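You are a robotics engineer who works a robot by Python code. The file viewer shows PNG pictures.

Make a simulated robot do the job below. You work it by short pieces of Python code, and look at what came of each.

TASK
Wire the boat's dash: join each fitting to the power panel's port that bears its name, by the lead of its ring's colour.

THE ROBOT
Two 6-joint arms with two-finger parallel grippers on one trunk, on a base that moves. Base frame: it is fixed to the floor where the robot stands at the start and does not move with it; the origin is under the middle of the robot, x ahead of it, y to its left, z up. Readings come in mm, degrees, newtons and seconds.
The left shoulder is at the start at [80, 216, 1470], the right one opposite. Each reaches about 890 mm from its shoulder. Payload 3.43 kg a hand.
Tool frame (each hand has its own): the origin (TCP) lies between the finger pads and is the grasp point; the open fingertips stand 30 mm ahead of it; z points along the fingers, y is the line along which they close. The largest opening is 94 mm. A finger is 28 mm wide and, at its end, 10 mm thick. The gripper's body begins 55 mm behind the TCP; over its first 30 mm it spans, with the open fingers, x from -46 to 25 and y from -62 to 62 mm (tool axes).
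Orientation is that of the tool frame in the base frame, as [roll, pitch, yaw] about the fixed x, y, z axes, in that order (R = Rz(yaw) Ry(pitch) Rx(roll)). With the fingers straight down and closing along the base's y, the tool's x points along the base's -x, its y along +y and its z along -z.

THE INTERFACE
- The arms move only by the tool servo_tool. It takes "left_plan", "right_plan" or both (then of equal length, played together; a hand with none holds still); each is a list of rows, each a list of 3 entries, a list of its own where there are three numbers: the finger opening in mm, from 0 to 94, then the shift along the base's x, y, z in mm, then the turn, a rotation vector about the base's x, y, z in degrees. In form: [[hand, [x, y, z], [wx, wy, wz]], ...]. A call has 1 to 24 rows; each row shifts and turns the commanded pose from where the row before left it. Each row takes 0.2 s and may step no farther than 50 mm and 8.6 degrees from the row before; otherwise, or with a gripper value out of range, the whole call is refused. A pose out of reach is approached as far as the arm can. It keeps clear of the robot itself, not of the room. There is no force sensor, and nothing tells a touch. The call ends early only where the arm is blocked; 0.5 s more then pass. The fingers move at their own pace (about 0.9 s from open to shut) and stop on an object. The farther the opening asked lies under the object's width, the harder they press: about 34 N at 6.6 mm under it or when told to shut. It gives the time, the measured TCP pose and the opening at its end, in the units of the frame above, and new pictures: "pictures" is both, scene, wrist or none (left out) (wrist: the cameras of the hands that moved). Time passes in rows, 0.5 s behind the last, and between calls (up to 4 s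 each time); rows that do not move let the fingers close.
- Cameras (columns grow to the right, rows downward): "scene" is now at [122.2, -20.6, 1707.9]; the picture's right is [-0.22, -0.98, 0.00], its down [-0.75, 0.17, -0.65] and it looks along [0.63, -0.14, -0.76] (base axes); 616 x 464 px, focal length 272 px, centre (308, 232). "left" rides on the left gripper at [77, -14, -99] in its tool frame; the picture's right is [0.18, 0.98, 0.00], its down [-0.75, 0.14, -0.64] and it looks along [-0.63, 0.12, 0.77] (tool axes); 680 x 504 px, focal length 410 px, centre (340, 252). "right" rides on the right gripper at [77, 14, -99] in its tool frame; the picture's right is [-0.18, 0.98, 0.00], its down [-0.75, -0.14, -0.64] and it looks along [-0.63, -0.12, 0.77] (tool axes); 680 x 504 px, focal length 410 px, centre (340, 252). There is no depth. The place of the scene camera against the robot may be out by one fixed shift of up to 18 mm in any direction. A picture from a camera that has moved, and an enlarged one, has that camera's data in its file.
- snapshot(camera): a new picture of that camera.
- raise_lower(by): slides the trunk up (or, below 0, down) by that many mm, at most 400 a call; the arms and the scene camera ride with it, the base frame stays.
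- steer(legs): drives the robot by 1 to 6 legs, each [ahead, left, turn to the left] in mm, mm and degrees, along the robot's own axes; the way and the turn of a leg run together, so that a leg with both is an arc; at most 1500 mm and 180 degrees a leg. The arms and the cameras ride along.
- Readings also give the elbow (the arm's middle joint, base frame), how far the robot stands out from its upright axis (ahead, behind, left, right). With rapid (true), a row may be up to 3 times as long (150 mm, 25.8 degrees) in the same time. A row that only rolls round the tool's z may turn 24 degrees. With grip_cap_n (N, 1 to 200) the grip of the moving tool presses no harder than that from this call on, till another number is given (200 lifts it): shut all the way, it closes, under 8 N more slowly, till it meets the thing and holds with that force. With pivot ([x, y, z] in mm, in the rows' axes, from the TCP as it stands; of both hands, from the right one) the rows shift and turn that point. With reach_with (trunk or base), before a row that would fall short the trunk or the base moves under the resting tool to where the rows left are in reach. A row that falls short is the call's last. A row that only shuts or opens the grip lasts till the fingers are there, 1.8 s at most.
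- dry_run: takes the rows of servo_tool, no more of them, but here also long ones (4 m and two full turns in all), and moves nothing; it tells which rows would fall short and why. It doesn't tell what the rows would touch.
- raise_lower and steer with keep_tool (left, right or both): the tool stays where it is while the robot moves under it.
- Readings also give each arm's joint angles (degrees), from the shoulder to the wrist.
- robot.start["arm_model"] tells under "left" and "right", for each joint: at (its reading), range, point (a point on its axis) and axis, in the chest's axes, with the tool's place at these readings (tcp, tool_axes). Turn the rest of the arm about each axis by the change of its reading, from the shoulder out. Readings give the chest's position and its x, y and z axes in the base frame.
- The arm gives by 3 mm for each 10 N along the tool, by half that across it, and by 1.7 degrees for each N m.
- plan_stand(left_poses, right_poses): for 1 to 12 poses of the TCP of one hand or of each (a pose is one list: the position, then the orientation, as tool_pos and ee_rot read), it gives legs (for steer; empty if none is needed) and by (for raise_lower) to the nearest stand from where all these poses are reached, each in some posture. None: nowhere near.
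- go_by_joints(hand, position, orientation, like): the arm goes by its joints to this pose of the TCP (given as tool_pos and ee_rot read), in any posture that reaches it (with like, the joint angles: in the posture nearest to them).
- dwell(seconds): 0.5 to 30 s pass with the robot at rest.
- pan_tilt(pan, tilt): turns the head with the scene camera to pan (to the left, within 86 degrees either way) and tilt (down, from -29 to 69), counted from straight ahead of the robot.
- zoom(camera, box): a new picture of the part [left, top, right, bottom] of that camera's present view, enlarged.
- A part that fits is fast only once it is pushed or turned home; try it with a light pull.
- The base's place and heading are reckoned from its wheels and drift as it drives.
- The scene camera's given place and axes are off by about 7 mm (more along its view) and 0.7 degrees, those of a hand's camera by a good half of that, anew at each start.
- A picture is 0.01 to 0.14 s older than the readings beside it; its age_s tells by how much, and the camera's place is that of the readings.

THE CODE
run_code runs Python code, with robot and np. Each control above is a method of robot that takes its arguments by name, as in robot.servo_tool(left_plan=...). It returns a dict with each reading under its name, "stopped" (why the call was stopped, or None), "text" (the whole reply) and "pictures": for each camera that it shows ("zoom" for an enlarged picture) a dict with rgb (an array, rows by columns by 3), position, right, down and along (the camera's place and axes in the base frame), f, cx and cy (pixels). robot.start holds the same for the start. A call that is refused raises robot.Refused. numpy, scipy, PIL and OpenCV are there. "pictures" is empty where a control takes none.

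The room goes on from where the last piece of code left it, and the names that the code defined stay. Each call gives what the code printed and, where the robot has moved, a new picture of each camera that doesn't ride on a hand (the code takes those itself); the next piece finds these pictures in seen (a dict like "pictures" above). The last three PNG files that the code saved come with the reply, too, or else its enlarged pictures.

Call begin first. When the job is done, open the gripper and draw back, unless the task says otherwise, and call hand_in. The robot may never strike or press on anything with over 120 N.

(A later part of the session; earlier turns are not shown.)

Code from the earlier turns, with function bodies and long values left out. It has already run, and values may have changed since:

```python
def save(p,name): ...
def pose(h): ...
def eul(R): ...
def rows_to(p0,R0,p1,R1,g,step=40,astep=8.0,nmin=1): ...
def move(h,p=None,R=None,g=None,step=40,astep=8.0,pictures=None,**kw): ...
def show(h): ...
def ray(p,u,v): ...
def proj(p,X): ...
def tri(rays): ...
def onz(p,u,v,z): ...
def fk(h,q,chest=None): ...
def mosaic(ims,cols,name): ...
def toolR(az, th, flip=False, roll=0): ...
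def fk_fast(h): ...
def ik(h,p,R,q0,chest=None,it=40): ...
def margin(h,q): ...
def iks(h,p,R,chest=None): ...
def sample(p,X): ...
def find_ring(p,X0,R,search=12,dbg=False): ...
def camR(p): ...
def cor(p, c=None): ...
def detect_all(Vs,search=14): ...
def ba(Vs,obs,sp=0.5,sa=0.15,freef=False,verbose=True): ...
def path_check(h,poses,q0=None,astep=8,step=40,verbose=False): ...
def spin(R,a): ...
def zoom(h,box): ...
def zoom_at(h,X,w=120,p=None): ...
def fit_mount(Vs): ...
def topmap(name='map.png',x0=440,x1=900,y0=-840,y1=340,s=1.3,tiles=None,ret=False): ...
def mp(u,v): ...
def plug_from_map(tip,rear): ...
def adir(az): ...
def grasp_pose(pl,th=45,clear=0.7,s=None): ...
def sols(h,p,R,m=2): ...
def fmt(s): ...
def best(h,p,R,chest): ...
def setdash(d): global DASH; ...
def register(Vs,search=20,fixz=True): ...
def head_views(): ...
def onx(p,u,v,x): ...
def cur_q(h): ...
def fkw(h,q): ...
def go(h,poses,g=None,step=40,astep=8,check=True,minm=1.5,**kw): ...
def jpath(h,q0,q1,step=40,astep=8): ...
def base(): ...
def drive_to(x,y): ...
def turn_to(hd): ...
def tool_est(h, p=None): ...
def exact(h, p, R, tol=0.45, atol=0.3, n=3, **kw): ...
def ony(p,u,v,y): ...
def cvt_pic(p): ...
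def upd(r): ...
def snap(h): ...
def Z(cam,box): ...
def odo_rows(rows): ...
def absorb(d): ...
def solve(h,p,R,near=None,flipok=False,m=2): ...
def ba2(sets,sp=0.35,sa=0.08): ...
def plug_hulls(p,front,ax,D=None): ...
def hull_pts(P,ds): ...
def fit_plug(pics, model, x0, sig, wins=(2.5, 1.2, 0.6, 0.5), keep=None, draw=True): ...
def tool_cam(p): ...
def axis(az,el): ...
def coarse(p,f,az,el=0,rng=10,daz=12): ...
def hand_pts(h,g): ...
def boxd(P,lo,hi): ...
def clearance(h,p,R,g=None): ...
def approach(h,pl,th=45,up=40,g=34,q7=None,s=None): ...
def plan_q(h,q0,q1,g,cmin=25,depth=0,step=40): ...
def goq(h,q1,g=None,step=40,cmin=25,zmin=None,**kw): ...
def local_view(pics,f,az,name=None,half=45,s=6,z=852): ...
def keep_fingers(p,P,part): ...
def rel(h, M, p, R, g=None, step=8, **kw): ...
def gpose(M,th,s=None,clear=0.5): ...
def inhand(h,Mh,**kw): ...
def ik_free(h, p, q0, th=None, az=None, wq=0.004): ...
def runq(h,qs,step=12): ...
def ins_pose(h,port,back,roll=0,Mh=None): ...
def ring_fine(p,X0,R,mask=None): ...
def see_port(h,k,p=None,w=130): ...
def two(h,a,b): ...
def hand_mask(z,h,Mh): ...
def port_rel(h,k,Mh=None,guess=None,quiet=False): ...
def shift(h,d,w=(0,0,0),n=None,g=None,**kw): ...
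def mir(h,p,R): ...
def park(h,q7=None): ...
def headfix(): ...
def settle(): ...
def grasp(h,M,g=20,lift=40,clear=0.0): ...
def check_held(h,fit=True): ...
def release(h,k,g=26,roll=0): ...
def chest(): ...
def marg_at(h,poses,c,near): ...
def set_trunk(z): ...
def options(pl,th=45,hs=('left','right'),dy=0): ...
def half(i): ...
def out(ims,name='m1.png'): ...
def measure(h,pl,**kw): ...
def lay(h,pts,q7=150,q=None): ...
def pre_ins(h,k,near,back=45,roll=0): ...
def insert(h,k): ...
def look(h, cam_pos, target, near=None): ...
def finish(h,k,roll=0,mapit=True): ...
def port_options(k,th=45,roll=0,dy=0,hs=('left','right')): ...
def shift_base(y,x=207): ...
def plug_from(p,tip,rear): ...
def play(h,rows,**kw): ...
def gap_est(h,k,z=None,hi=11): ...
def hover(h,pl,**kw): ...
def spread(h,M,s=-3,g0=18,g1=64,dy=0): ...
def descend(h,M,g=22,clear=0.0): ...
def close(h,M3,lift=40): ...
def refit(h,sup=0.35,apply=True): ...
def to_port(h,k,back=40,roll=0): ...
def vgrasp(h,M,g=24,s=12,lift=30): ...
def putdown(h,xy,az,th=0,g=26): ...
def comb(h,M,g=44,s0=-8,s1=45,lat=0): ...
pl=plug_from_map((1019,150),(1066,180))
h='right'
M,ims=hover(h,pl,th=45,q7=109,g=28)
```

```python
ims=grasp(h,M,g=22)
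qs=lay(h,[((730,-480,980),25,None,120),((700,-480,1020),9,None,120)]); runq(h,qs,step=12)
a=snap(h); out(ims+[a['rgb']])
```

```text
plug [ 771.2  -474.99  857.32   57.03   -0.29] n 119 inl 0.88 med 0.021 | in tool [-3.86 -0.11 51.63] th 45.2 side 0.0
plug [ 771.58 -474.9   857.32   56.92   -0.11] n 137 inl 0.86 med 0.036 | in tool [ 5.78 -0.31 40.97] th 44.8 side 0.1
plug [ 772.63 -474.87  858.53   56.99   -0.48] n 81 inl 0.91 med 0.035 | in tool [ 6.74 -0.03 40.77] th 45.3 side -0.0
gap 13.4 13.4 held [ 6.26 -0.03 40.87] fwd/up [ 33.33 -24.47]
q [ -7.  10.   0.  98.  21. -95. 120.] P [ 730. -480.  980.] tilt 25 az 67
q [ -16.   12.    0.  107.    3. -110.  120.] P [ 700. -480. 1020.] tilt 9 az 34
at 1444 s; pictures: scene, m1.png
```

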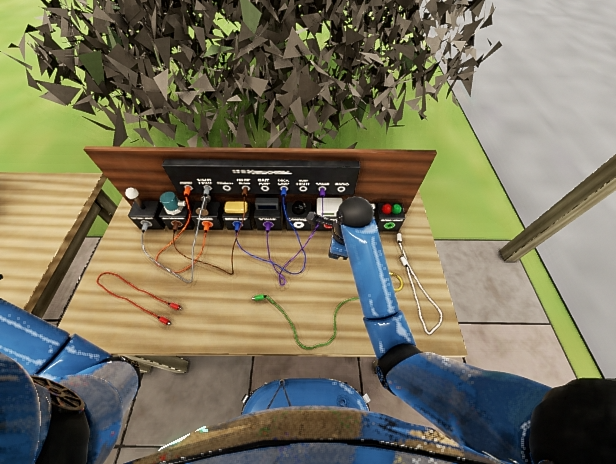

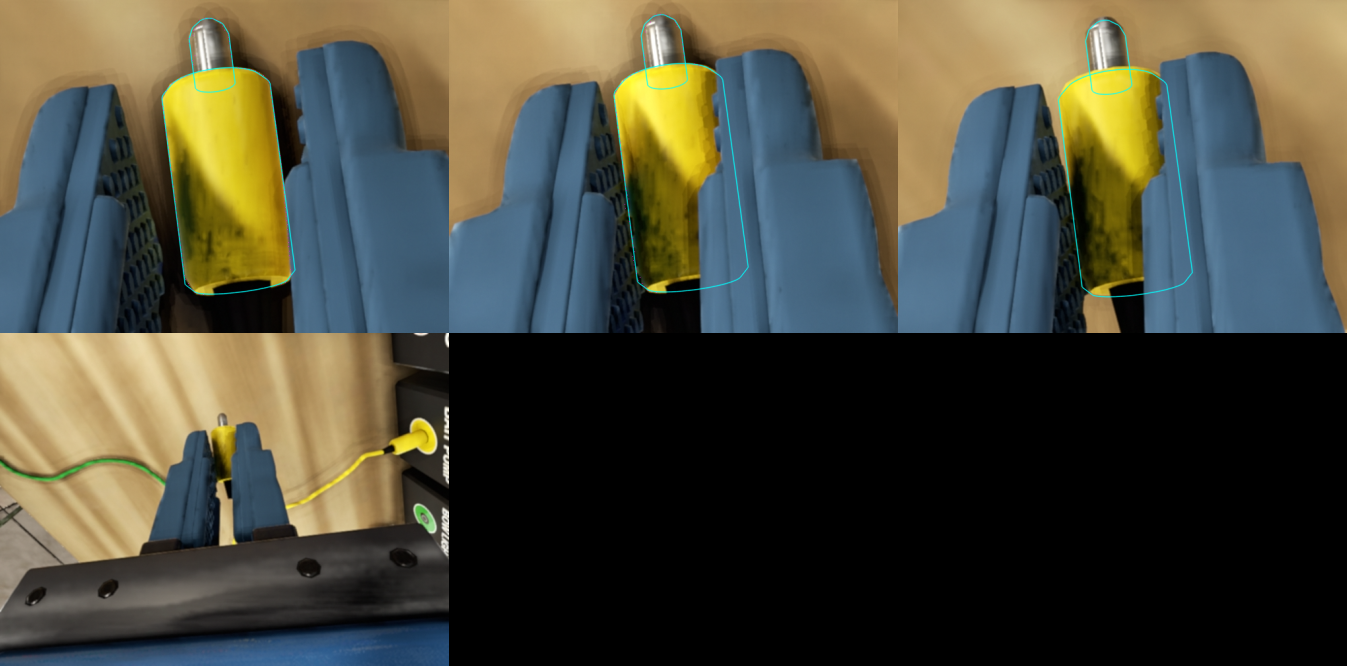

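```python
qs=lay(h,[((700,-560,1030),11,None,100),((700,-560,1030),11,None,0)]); runq(h,qs,step=12); a=snap(h)
qs=lay(h,[((700,-560,1030),11,None,-135)]); runq(h,qs,step=12); b=snap(h)
qs=lay(h,[((680,-430,1060),30,15,-135)]); runq(h,qs,step=12); c=snap(h)
z=zoom_at('scene',np.array([740,-560,900.]),200); out([a['rgb'],b['rgb'],c['rgb'],z['rgb']])
```

```text
q [  -7.    8.    0.  114.    0. -110.  100.] P [ 700. -560. 1030.] tilt 12 az 8
q [  -7.    8.    0.  114.    0. -110.   -0.] P [ 700. -560. 1030.] tilt 12 az 8
q [  -7.    8.    0.  113.    0. -110. -135.] P [ 700. -560. 1030.] tilt 11 az 8
q [ -28.    2.    0.  122.   -7.  -95. -135.] P [ 680. -430. 1060.] tilt 30 az 15
at 1460 s; pictures: scene, m1.png
```

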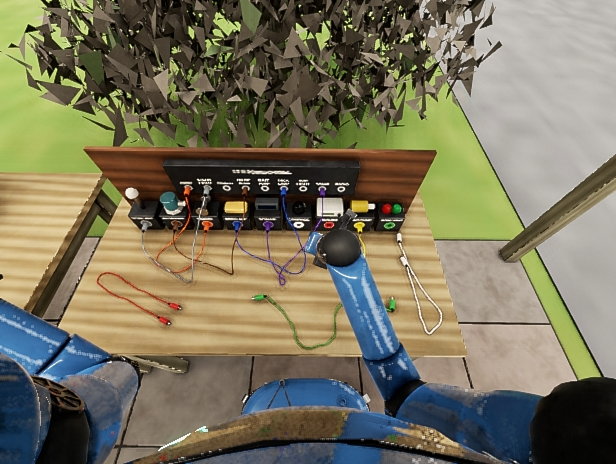

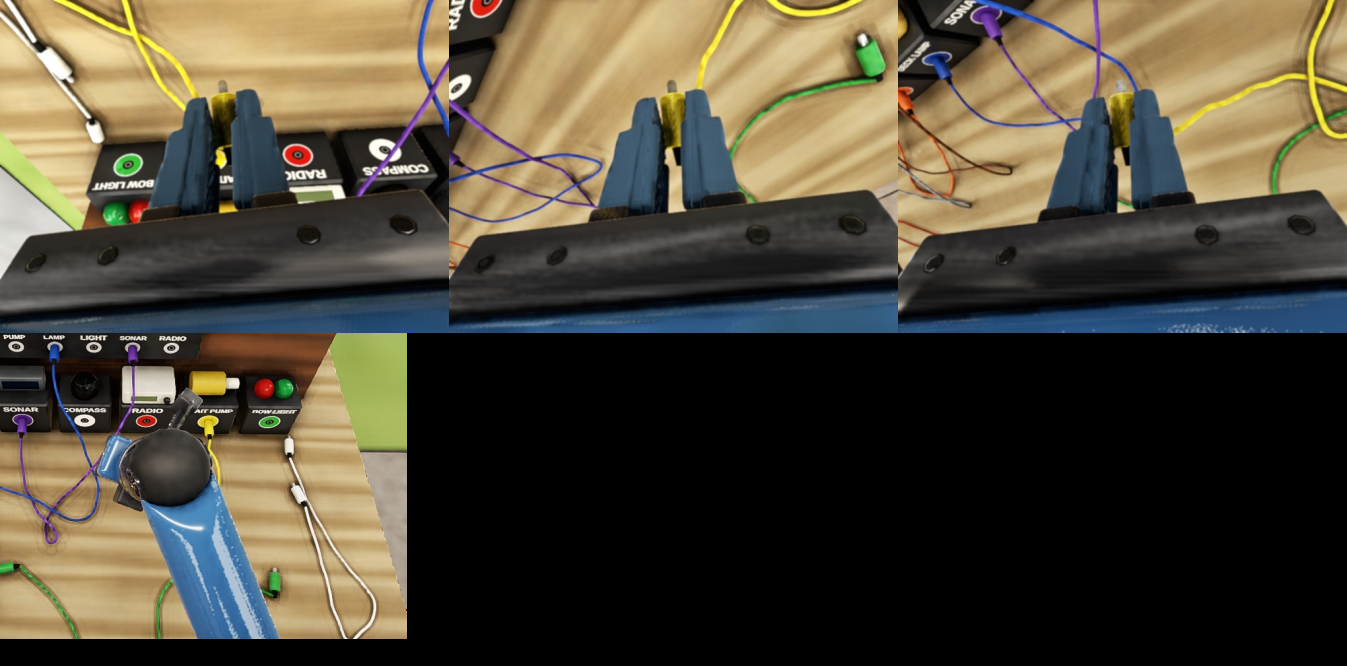

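```python
p,R=ins_pose(h,'P4',150); print(p)
q=solve(h,p+[0,0,25],R,cur_q(h)); print(q); runq(h,[q],step=12)
z=zoom_at('scene',np.array([740,-480,900.]),220)
ims=to_port(h,'P4'); z2=zoom_at('scene',np.array([740,-480,900.]),220); out(ims+[z['rgb'],z2['rgb']])
```

```text
[ 739.07 -259.06 1049.93]
[ -48.74   21.32    0.     92.4   -32.8   -82.03 -135.52]
refit [ 33.8   -0.21 -24.67  -1.01  -0.67] was [ 33.33   0.03 -24.47] inl 0.82 85
pre [ -40.   33.    0.   69.  -30.  -66. -137.] 35 end [ -37.   41.    0.   55.  -29.  -60. -137.] 35
at 1467 s; pictures: scene, m1.png
```

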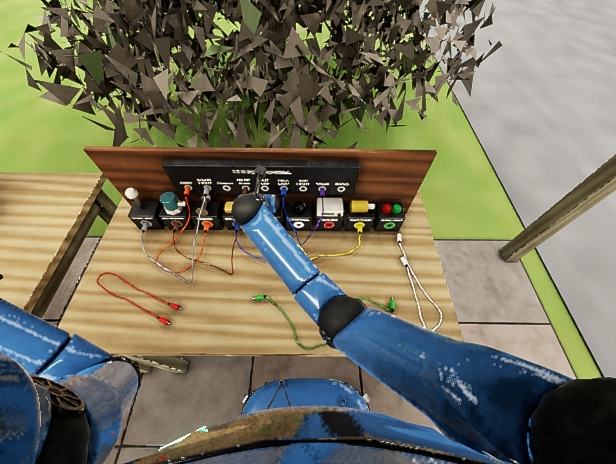

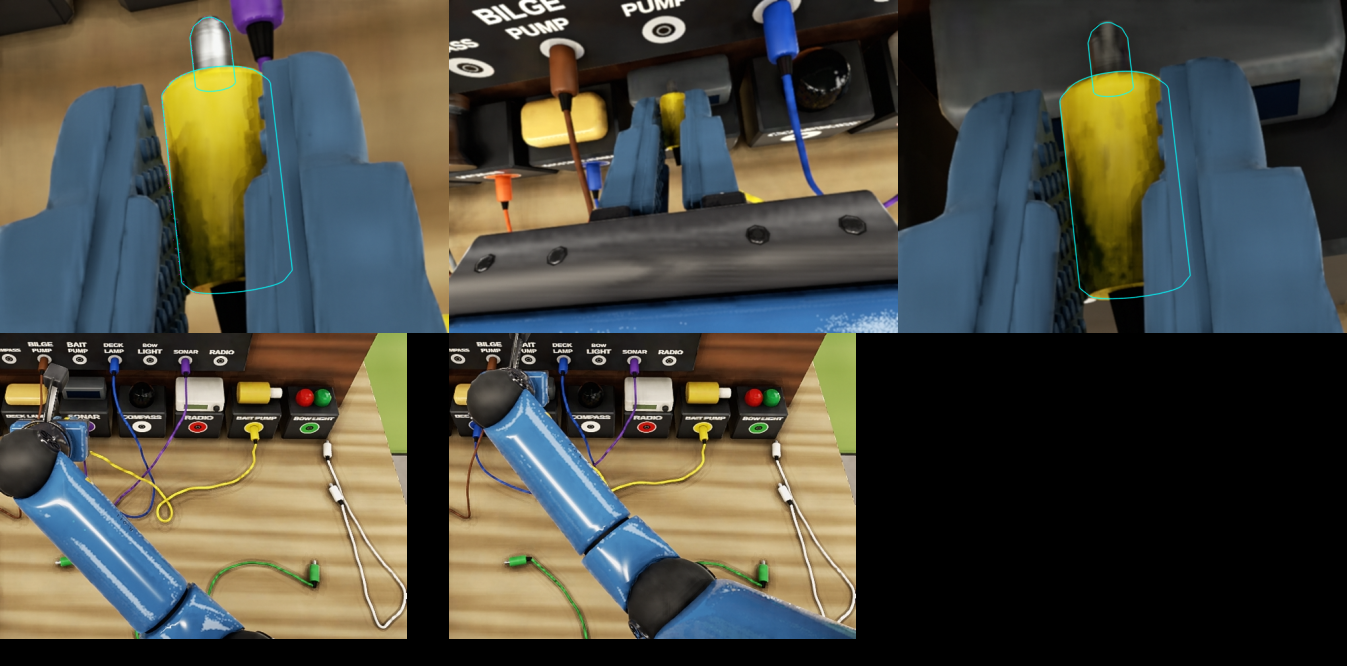

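```python
finish(h,'P4')
```

```text
P4 port-plug [40.21  0.92 -1.56] port dev [ 1.76  0.82 -0.04] n 117 rms 0.035 Rz/Ry 1.002 axis az/el -0.2 0.4
P4 port-plug [19.76  0.52  0.04] port dev [ 1.64  1.29 -1.2 ] n 117 rms 0.035 Rz/Ry 1.005 axis az/el -0.3 0.3
P4 port-plug [12.82 -0.43 -0.91] port dev [ 1.57  1.46 -1.31] n 101 rms 0.03 Rz/Ry 1.003 axis az/el -0.3 0.4
P4 port-plug [12.26  0.3   0.13] port dev [ 0.24  1.66 -1.91] n 101 rms 0.031 Rz/Ry 1.008 axis az/el -0.2 0.2
gaps: entering 6.7 pushed -0.2 pulled -0.3
seated True
at 1485 s; pictures: scene, m1.png, map.png
```

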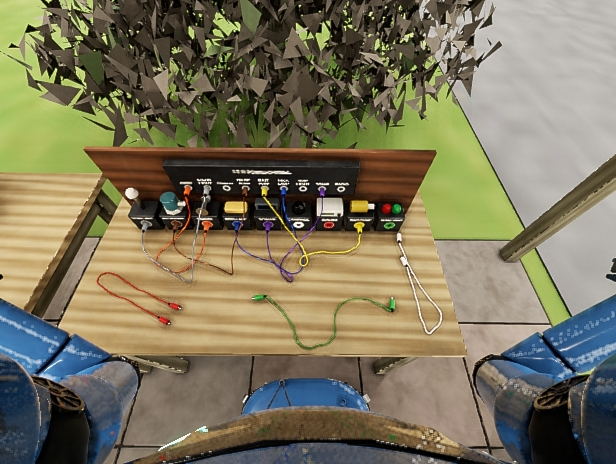

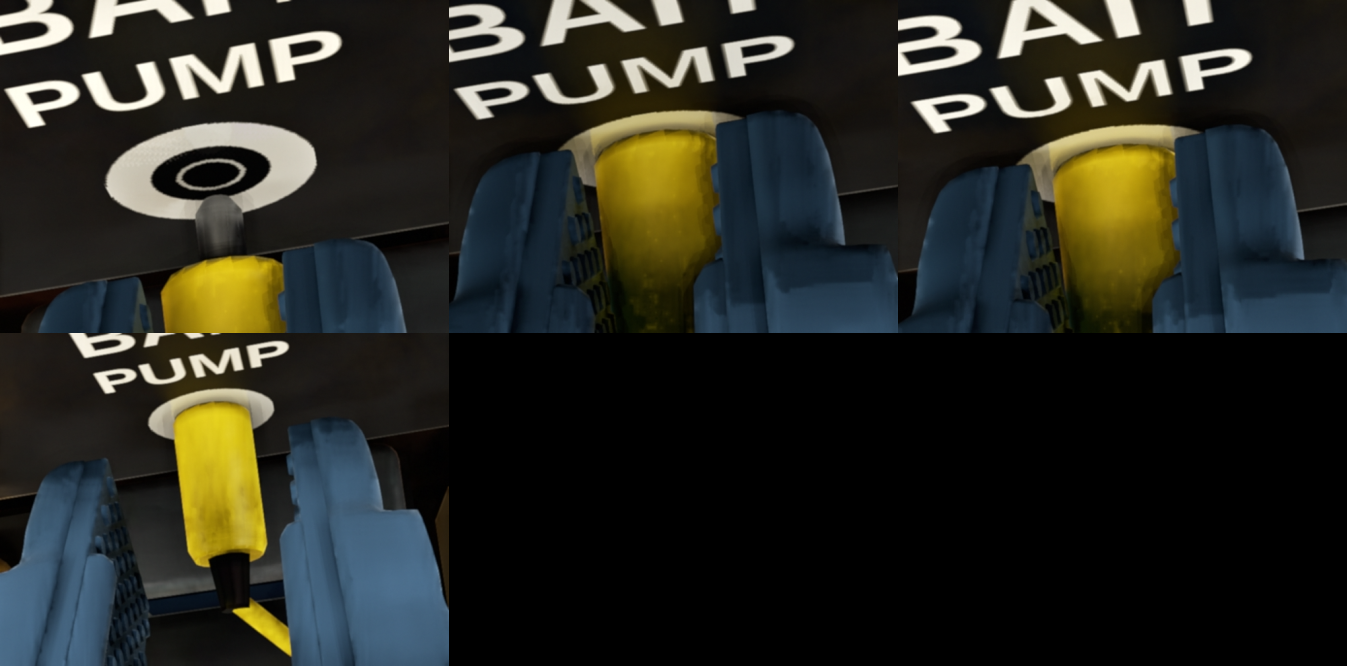

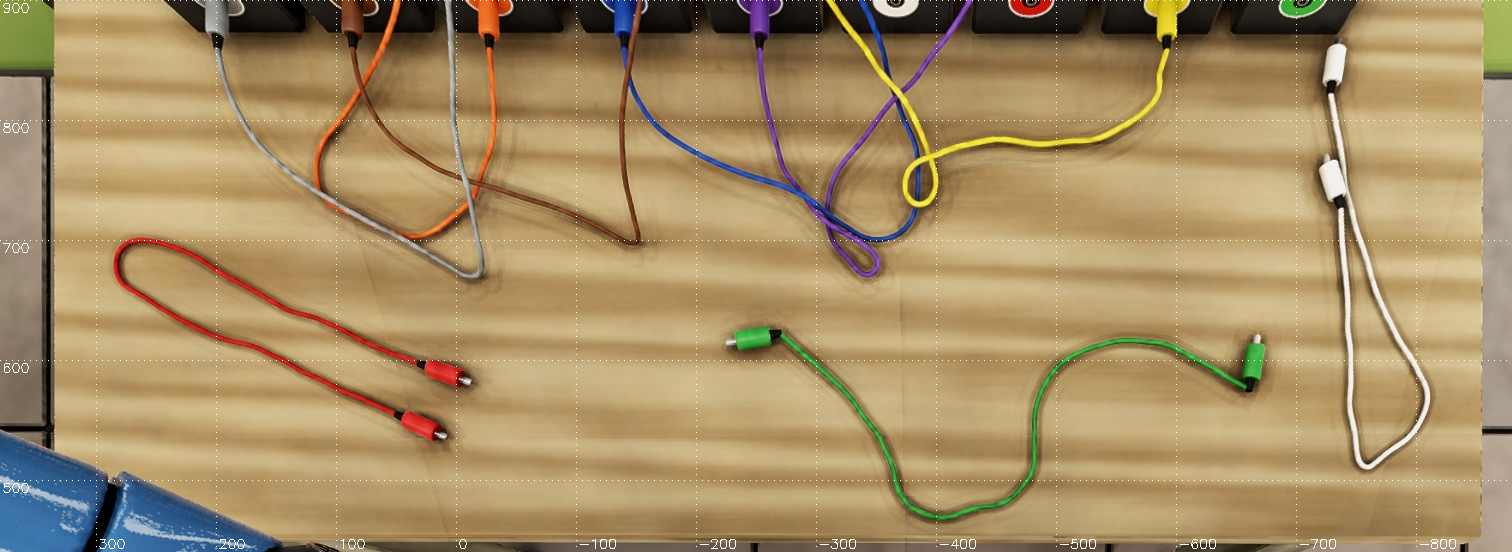

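```python
pl=plug_from_map((1337,38),(1332,93)); print(pl)
for dy in (0,60): print(dy,options(pl,dy=dy)); print('  F5',port_options('F5',dy=dy))
z=zoom_at('scene',np.array([800,-400,900.]),130); z2=zoom_at('scene',np.array([800,-730,860.]),80); mosaic([z['rgb'],z2['rgb']],2,'z.png')
```

```text
{'front': array([ 859.61, -733.37,  857.5 ]), 'az': np.float64(-5.1944289077348955)}
0 {('right', 1330): (1, 170), ('right', 1360): (1, 169), ('right', 1390): (2, 168), ('right', 1420): (3, 167), ('right', 1450): (4, 165), ('right', 1480): (5, 164)}
  F5 {('left', 1330): (16, -154), ('left', 1360): (18, -152), ('left', 1390): (20, -150), ('left', 1420): (22, -147), ('left', 1450): (25, -145), ('left', 1480): (28, -141), ('right', 1330): (24, -145), ('right', 1360): (27, -143), ('right', 1390): (29, -141), ('right', 1420): (32, -138), ('right', 1450): (32, -134), ('right', 1480): (26, -130)}
60 {('right', 1330): (8, 161), ('right', 1360): (10, 160), ('right', 1390): (11, 158), ('right', 1420): (12, 156), ('right', 1450): (14, 153), ('right', 1480): (16, 150)}
  F5 {('left', 1330): (23, -146), ('left', 1360): (25, -144), ('left', 1390): (28, -142), ('left', 1420): (31, -139), ('left', 1450): (33, -136), ('left', 1480): (27, -132), ('right', 1330): (17, -152), ('right', 1360): (19, -151), ('right', 1390): (21, -148), ('right', 1420): (23, -146), ('right', 1450): (26, -143), ('right', 1480): (30, -140)}
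at 1485 s; pictures: z.png
```

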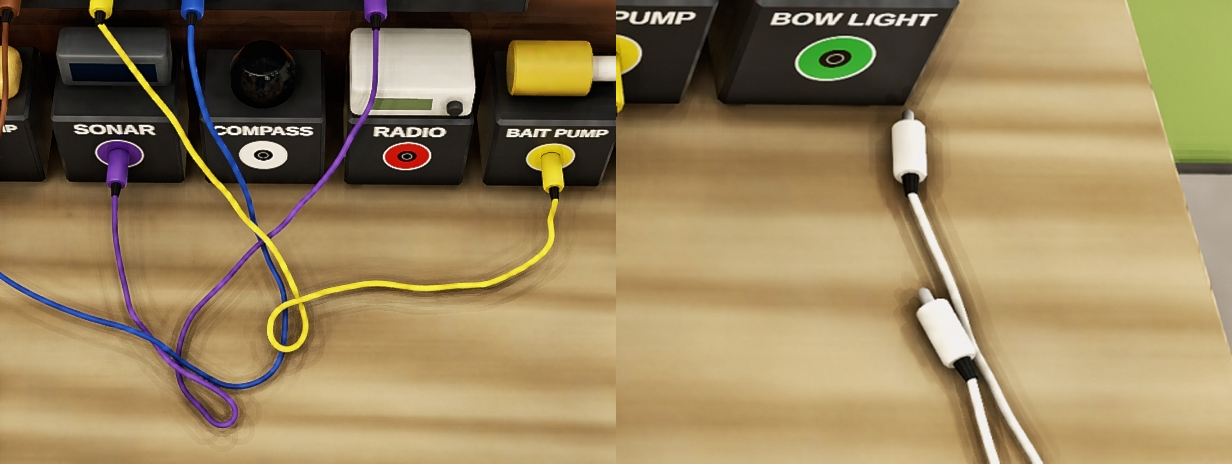

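```python
shift_base(-330); h='right'; print(options(pl,hs=('right',)))
M,ims=hover(h,pl,th=45,q7=152,g=28)
```

```text
base [ 207.12 -322.97    0.6 ] None
register 9 [-0.56  5.05  0.01  0.18] rms 0.13153067635022503
base [ 206.67 -330.46    0.4 ]
{('right', 1330): (10, 159), ('right', 1360): (11, 158), ('right', 1390): (13, 156), ('right', 1420): (14, 154), ('right', 1450): (16, 151), ('right', 1480): (19, 147)}
q [ 24.  13.   0.  69.  20. -40. 151.] m 21 dash clearance 13
plug [ 858.97 -734.85  858.21   -8.32   -0.08] n 141 inl 0.96 med 0.016 | in tool [-21.57   0.49  69.31] th 45.2 side 3.2
at 1497 s; pictures: scene, m1.png
```

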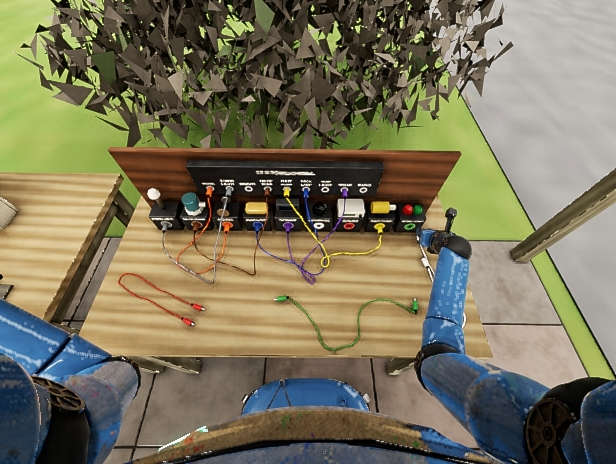

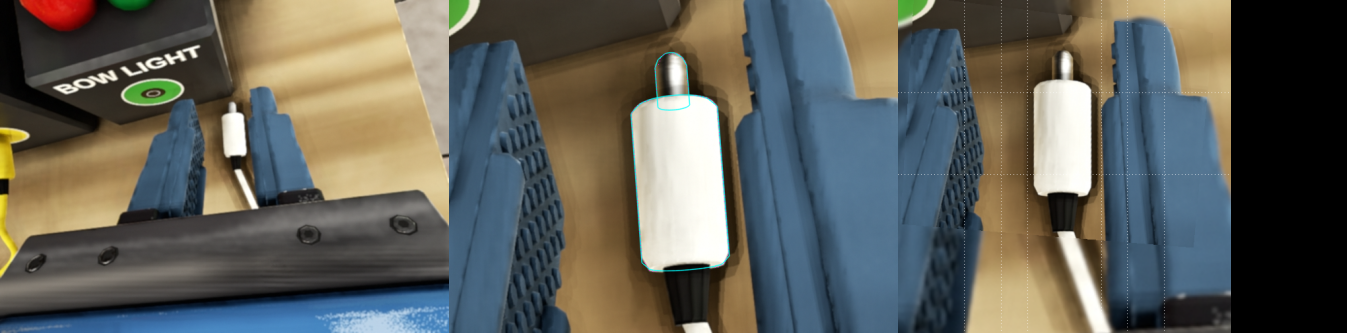

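```python
ims=grasp(h,M,g=22,lift=20)
shift(h,[-30,0,30],n=4)
qs=lay(h,[((740,-730,1000),25,None,150),((680,-730,1040),13,None,140)]); runq(h,qs,step=12)
a=snap(h); out(ims+[a['rgb']])
```

```text
plug [ 858.95 -734.71  856.48   -8.93    0.36] n 128 inl 0.88 med 0.047 | in tool [-6.27 -0.11 52.31] th 44.6 side 0.6
plug [ 858.19 -735.11  857.56   -8.48    0.48] n 134 inl 0.9 med 0.017 | in tool [ 6.14 -0.29 39.84] th 44.8 side -0.4
plug [ 858.09 -736.37  859.24   -8.38    0.62] n 85 inl 0.99 med 0.05 | in tool [ 6.94  0.06 38.54] th 44.9 side -0.6
gap 13.4 13.4 held [ 6.54  0.06 39.19] fwd/up [ 32.33 -23.09]
q [ 26.  10.   0. 103.   7. -88. 150.] P [ 740. -730. 1000.] tilt 25 az -8
q [  27.   10.    0.  112.    4. -110.  140.] P [ 680. -730. 1040.] tilt 13 az -10
at 1506 s; pictures: scene, m1.png
```

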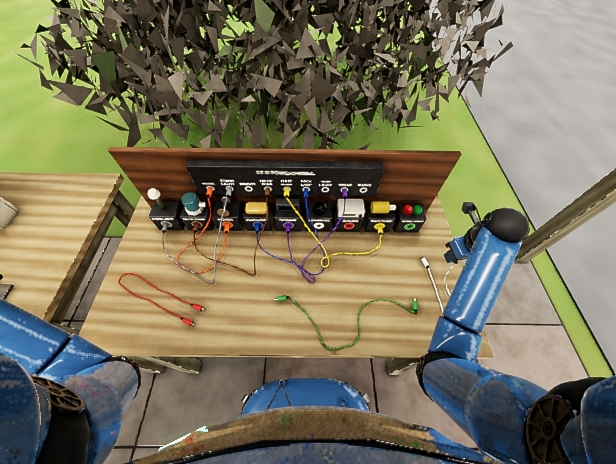

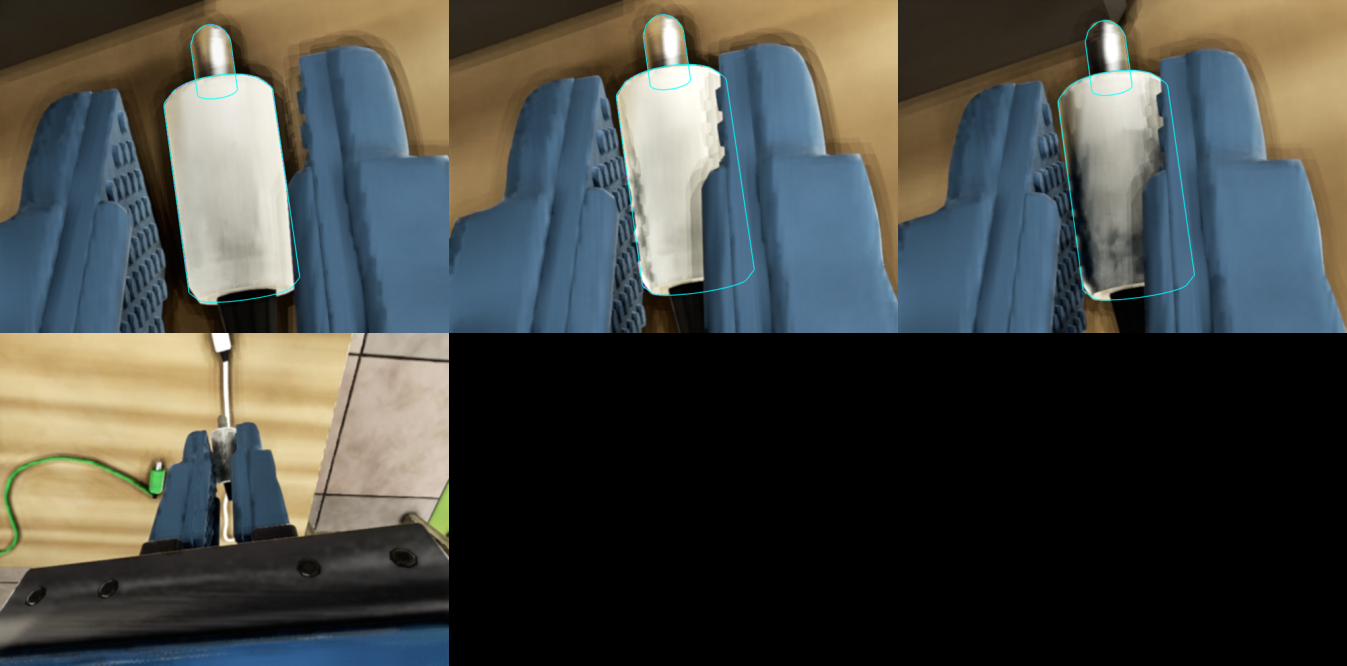

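```python
qs=lay(h,[((670,-740,1050),15,None,0),((670,-740,1050),15,None,-140)]); runq(h,qs,step=12); a=snap(h)
qs=lay(h,[((690,-700,1200),42,None,-150),((720,-560,1200),42,None,-150),((730,-440,1130),40,5,-150)]); runq(h,qs,step=12); b=snap(h)
z=zoom_at('scene',np.array([700,-600,900.]),240); out([a['rgb'],b['rgb'],z['rgb']])
```

```text
q [  28.    9.    0.  116.    2. -110.   -0.] P [ 670. -740. 1050.] tilt 15 az -20
q [  28.    9.    0.  116.    1. -110. -140.] P [ 670. -740. 1050.] tilt 15 az -23
q [  22.   10.    0.  139.    1. -107. -150.] P [ 690. -700. 1200.] tilt 42 az -20
q [   3.   10.    0.  139.    1. -107. -150.] P [ 720. -560. 1200.] tilt 42 az -1
q [ -17.    5.    0.  129.   -8.  -95. -150.] P [ 730. -440. 1130.] tilt 40 az 5
at 1529 s; pictures: scene, m1.png
```

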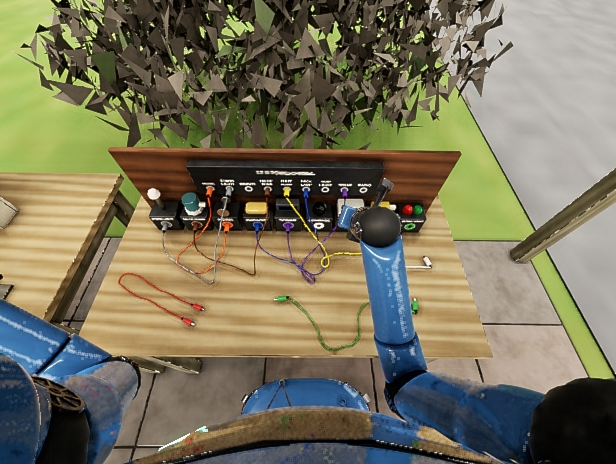

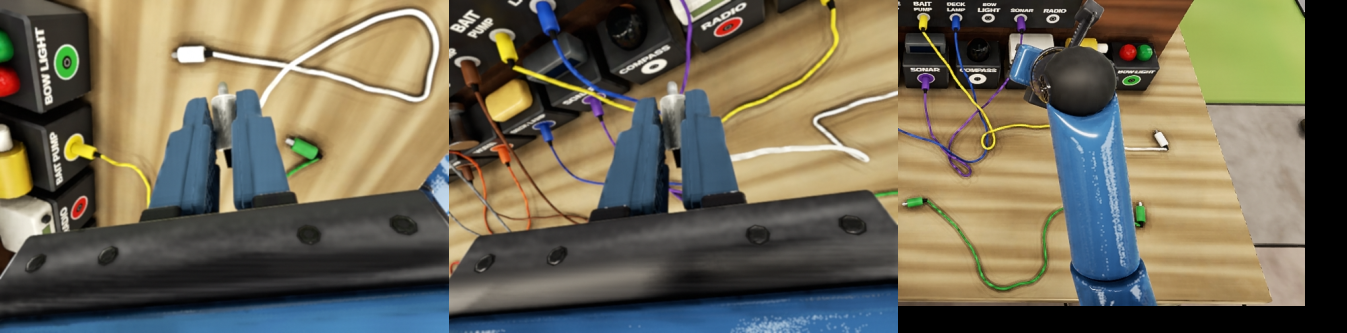

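```python
p,R=ins_pose(h,'F5',30); print(p)
q=solve(h,p+[-15,0,140],R,cur_q(h)); print(q); runq(h,[q],step=10); im0=refit(h); a=snap(h)
go(h,[(p+[0,0,80],R)],step=8); b=snap(h)
z=zoom_at('scene',np.array([800,-370,920.]),130); out([im0,a['rgb'],b['rgb'],z['rgb']])
```

```text
[ 810.33 -366.89  915.66]
[ -26.02   10.25    0.    104.74  -19.3   -74.3  -154.84]
refit [ 32.52  -0.18 -23.35  -1.31   0.18] was [ 32.33  -0.06 -23.09] inl 0.8 81
at 1538 s; pictures: scene, m1.png
```

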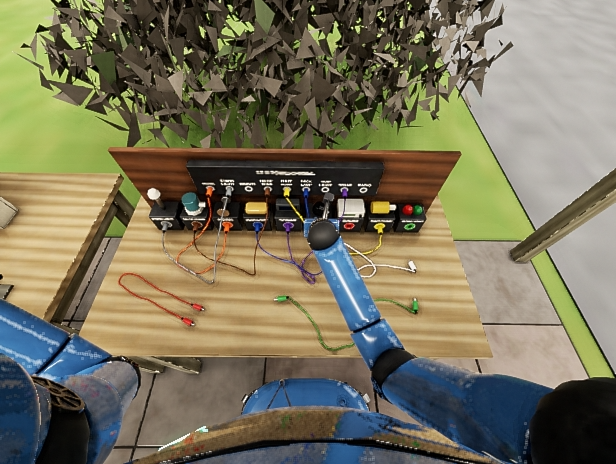

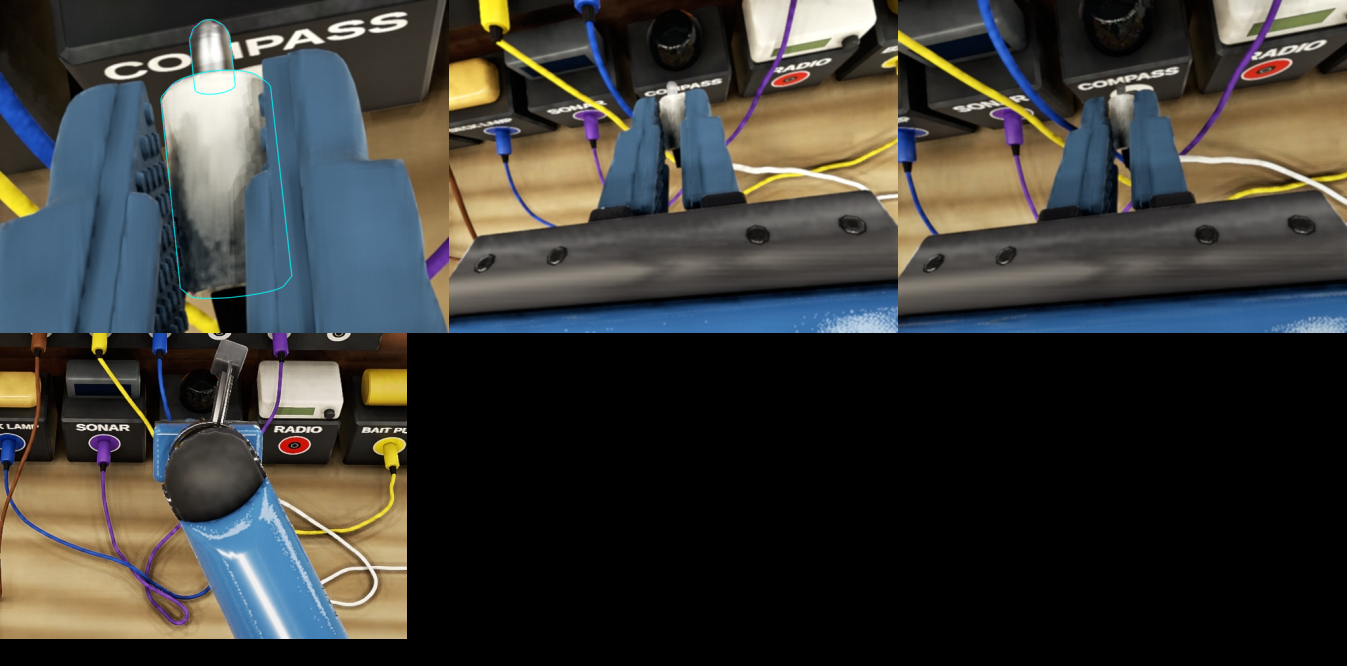

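```python
p,R=ins_pose(h,'F5',22)
go(h,[(p+[0,0,40],R)],step=8); a=snap(h)
go(h,[(p,R)],step=8); b=snap(h); im=check_held(h)
z=zoom_at('scene',np.array([800,-370,920.]),130); out([a['rgb'],b['rgb'],im,z['rgb']])
```

```text
at 1541 s; pictures: scene, m1.png
```

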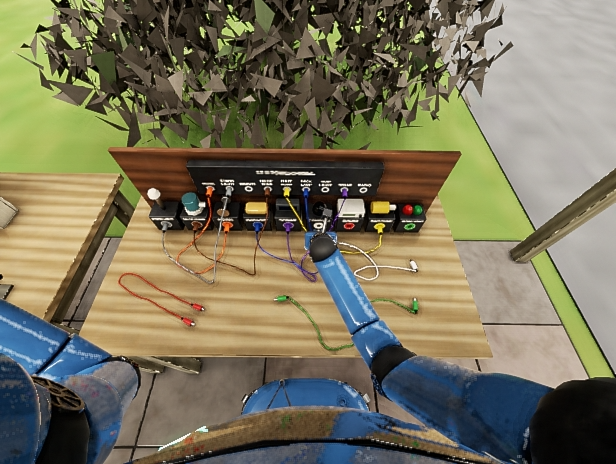

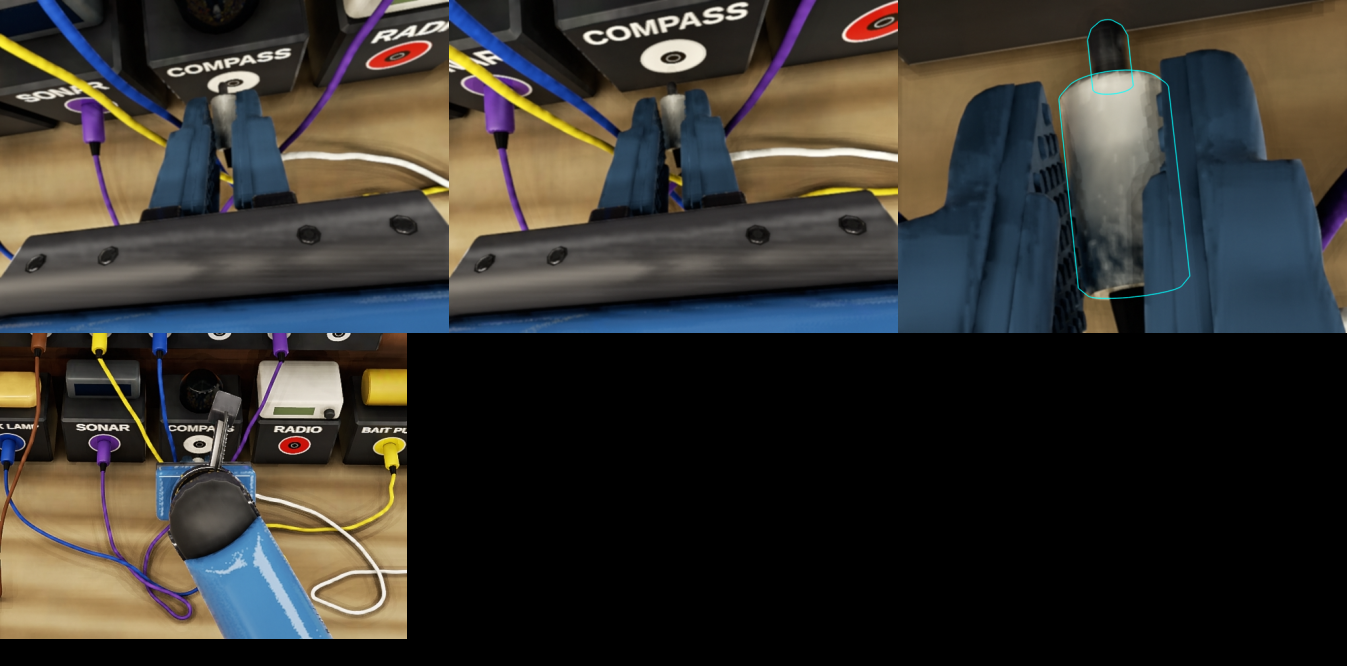

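```python
finish(h,'F5')
```

```text
F5 port-plug [23.15 -2.79 -1.29] port dev [ 1.12 -1.63 -1.07] n 118 rms 0.034 Rz/Ry 1.005 axis az/el 0.1 -0.0
F5 port-plug [20.5  -0.35  0.32] port dev [ 1.26 -2.62 -1.18] n 119 rms 0.034 Rz/Ry 1.008 axis az/el -0.1 -0.1
F5 port-plug [11.99  0.16 -0.41] port dev [ 1.04 -2.08 -2.05] n 104 rms 0.035 Rz/Ry 1.012 axis az/el -0.0 -0.2
gaps: entering 5.8 pushed -0.2 pulled -0.2
seated True
at 1556 s; pictures: scene, m1.png, map.png
```

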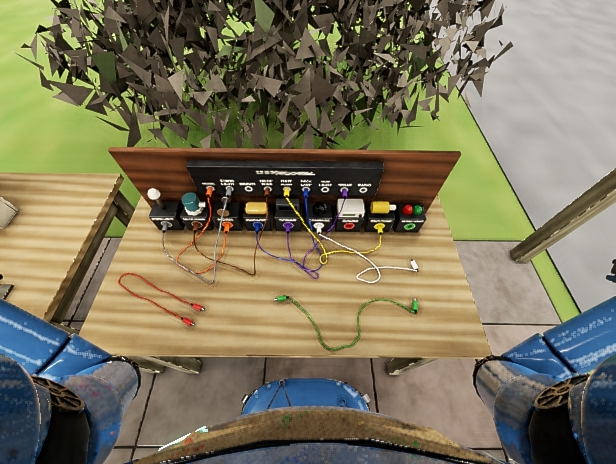

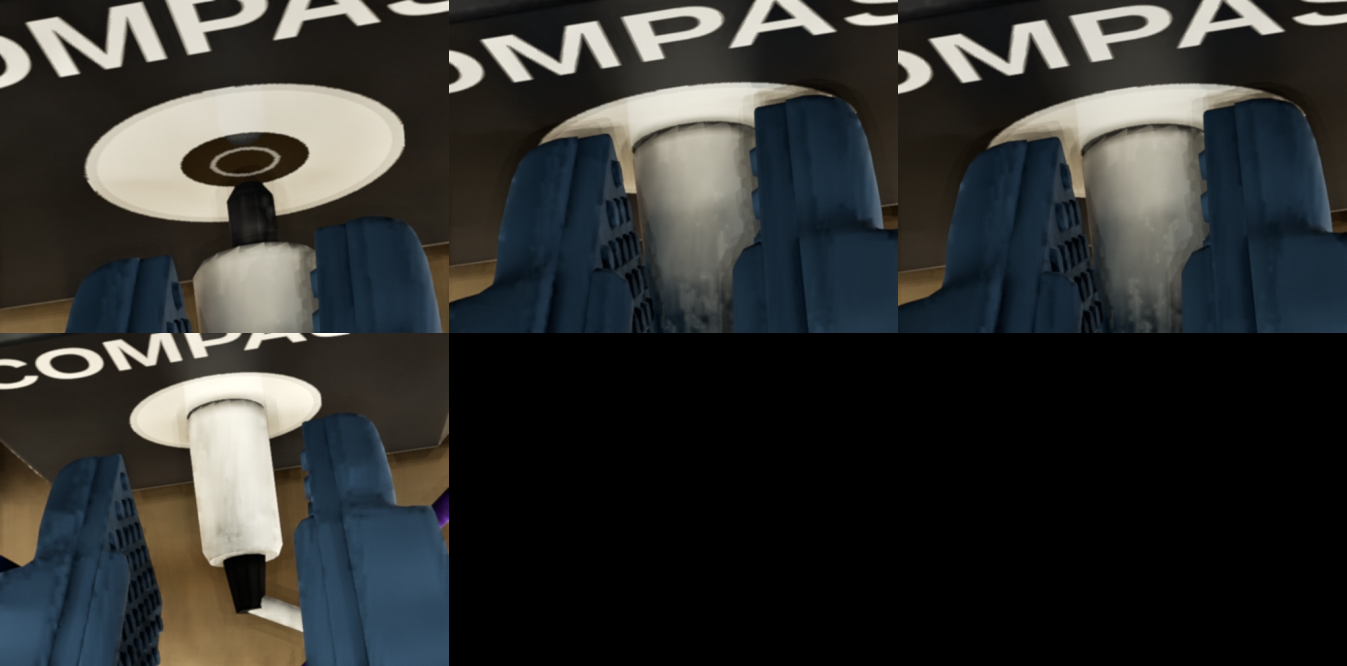

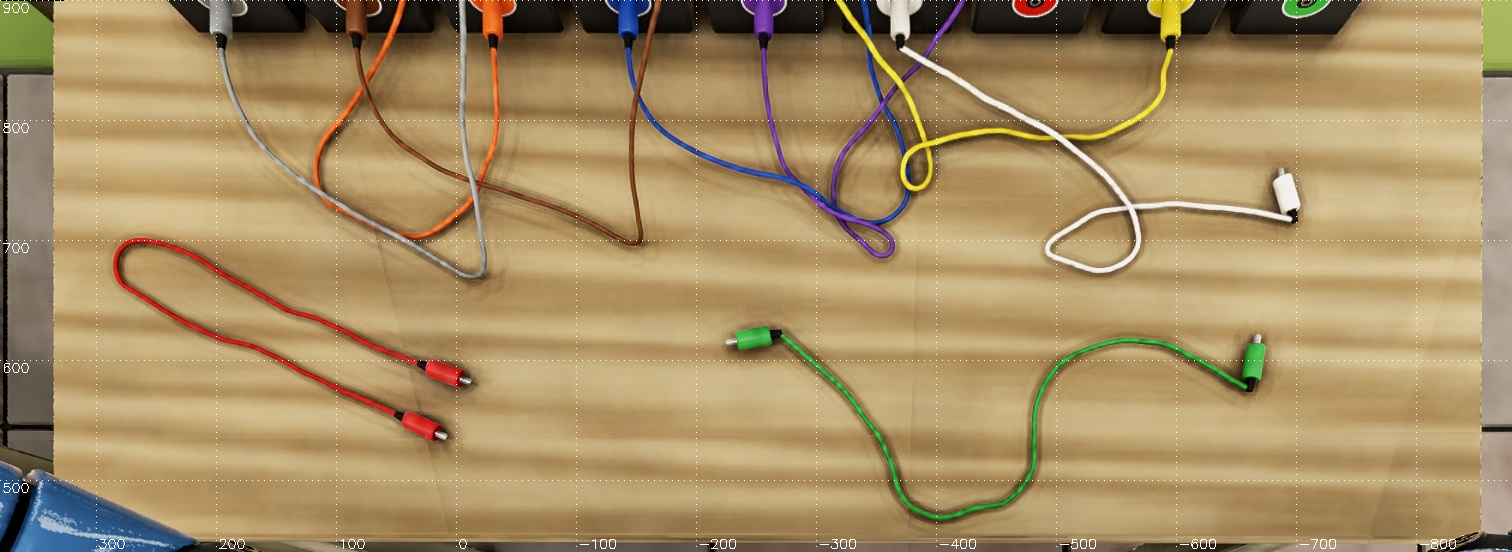

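```python
pl=plug_from_map((1281,168),(1295,221)); print(pl)
print(options(pl)); print('  P2',port_options('P2'))
h='right'; M,ims=hover(h,pl,th=45,q7=135,g=28)
```

```text
{'front': array([ 751.69, -689.69,  857.5 ]), 'az': np.float64(14.796762245057414)}
{('right', 1330): (31, 133), ('right', 1360): (36, 130), ('right', 1390): (40, 126), ('right', 1420): (43, 123), ('right', 1450): (46, 119), ('right', 1480): (45, 115)}
  P2 {('right', 1330): (29, -139), ('right', 1360): (27, -137), ('right', 1390): (24, -134), ('right', 1420): (20, -132), ('right', 1450): (14, -129), ('right', 1480): (3, -125)}
q [ 34.  -1.   0.  86.  38. -58. 119.] m 53 dash clearance 117
plug [ 751.66 -689.91  858.67   16.7    -0.49] n 142 inl 0.94 med 0.014 | in tool [-22.51   0.18  67.46] th 45.6 side -1.7
at 1565 s; pictures: scene, m1.png
```

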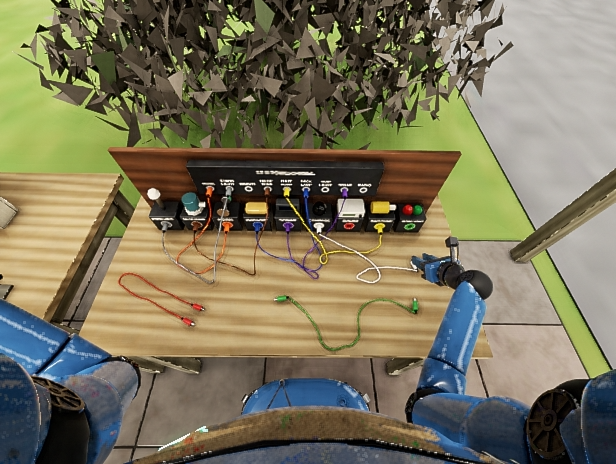

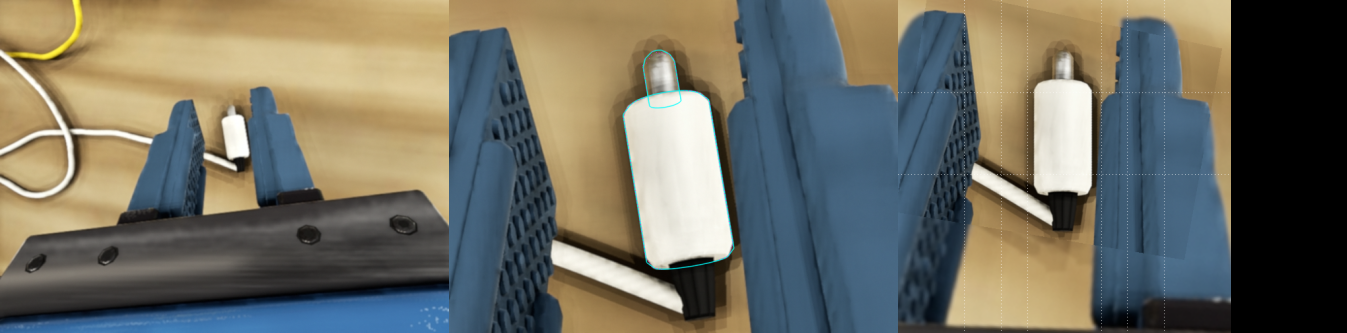

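```python
M['s']=21.5
M2,M3=descend(h,M,g=18.5); out([M2['im'],M3['im'],M3['pic']['rgb']])
```

```text
plug [ 751.29 -688.35  858.03   16.78   -0.52] n 91 inl 0.93 med 0.022 | in tool [-4.68 -0.73 50.7 ] th 45.6 side -0.5
plug [ 750.42 -688.6   859.51   17.29    0.11] n 102 inl 0.93 med 0.024 | in tool [ 6.48 -0.37 40.3 ] th 45.0 side -0.5
fwd/up [ 33.08 -23.92]
at 1568 s; pictures: scene, m1.png
```

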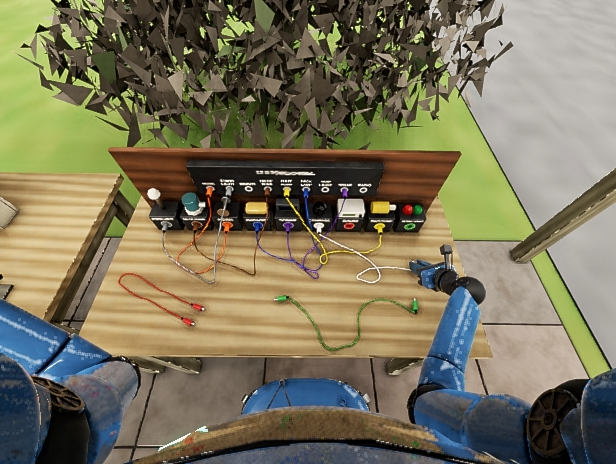

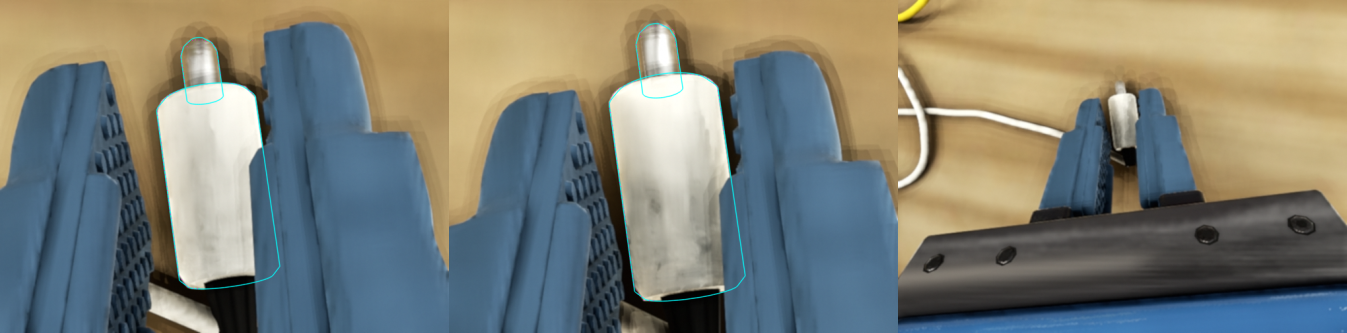

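```python
ims=close(h,M3)
qs=lay(h,[((720,-660,980),25,None,125),((690,-620,1040),14,None,125)]); runq(h,qs,step=12); a=snap(h)
qs=lay(h,[((690,-610,1050),16,None,0),((690,-610,1050),16,None,-140)]); runq(h,qs,step=12); b=snap(h)
out(ims+[a['rgb'],b['rgb']])
```

```text
plug [ 749.2  -689.04  862.34   18.71    2.58] n 77 inl 0.82 med 0.094 | in tool [ 8.07 -0.19 37.23] th 42.5 side -2.0
gap 13.3 13.3 held [ 7.28 -0.19 38.76] fwd/up [ 32.56 -22.27]
q [ 24.   6.   0. 103.  20. -93. 125.] P [ 720. -660.  980.] tilt 25 az 29
q [  13.    6.    0.  117.    4. -110.  125.] P [ 690. -620. 1040.] tilt 14 az 5
q [  11.    5.    0.  120.    3. -110.   -0.] P [ 690. -610. 1050.] tilt 16 az -1
q [  10.    5.    0.  120.    2. -109. -140.] P [ 690. -610. 1050.] tilt 16 az -4
at 1586 s; pictures: scene, m1.png
```

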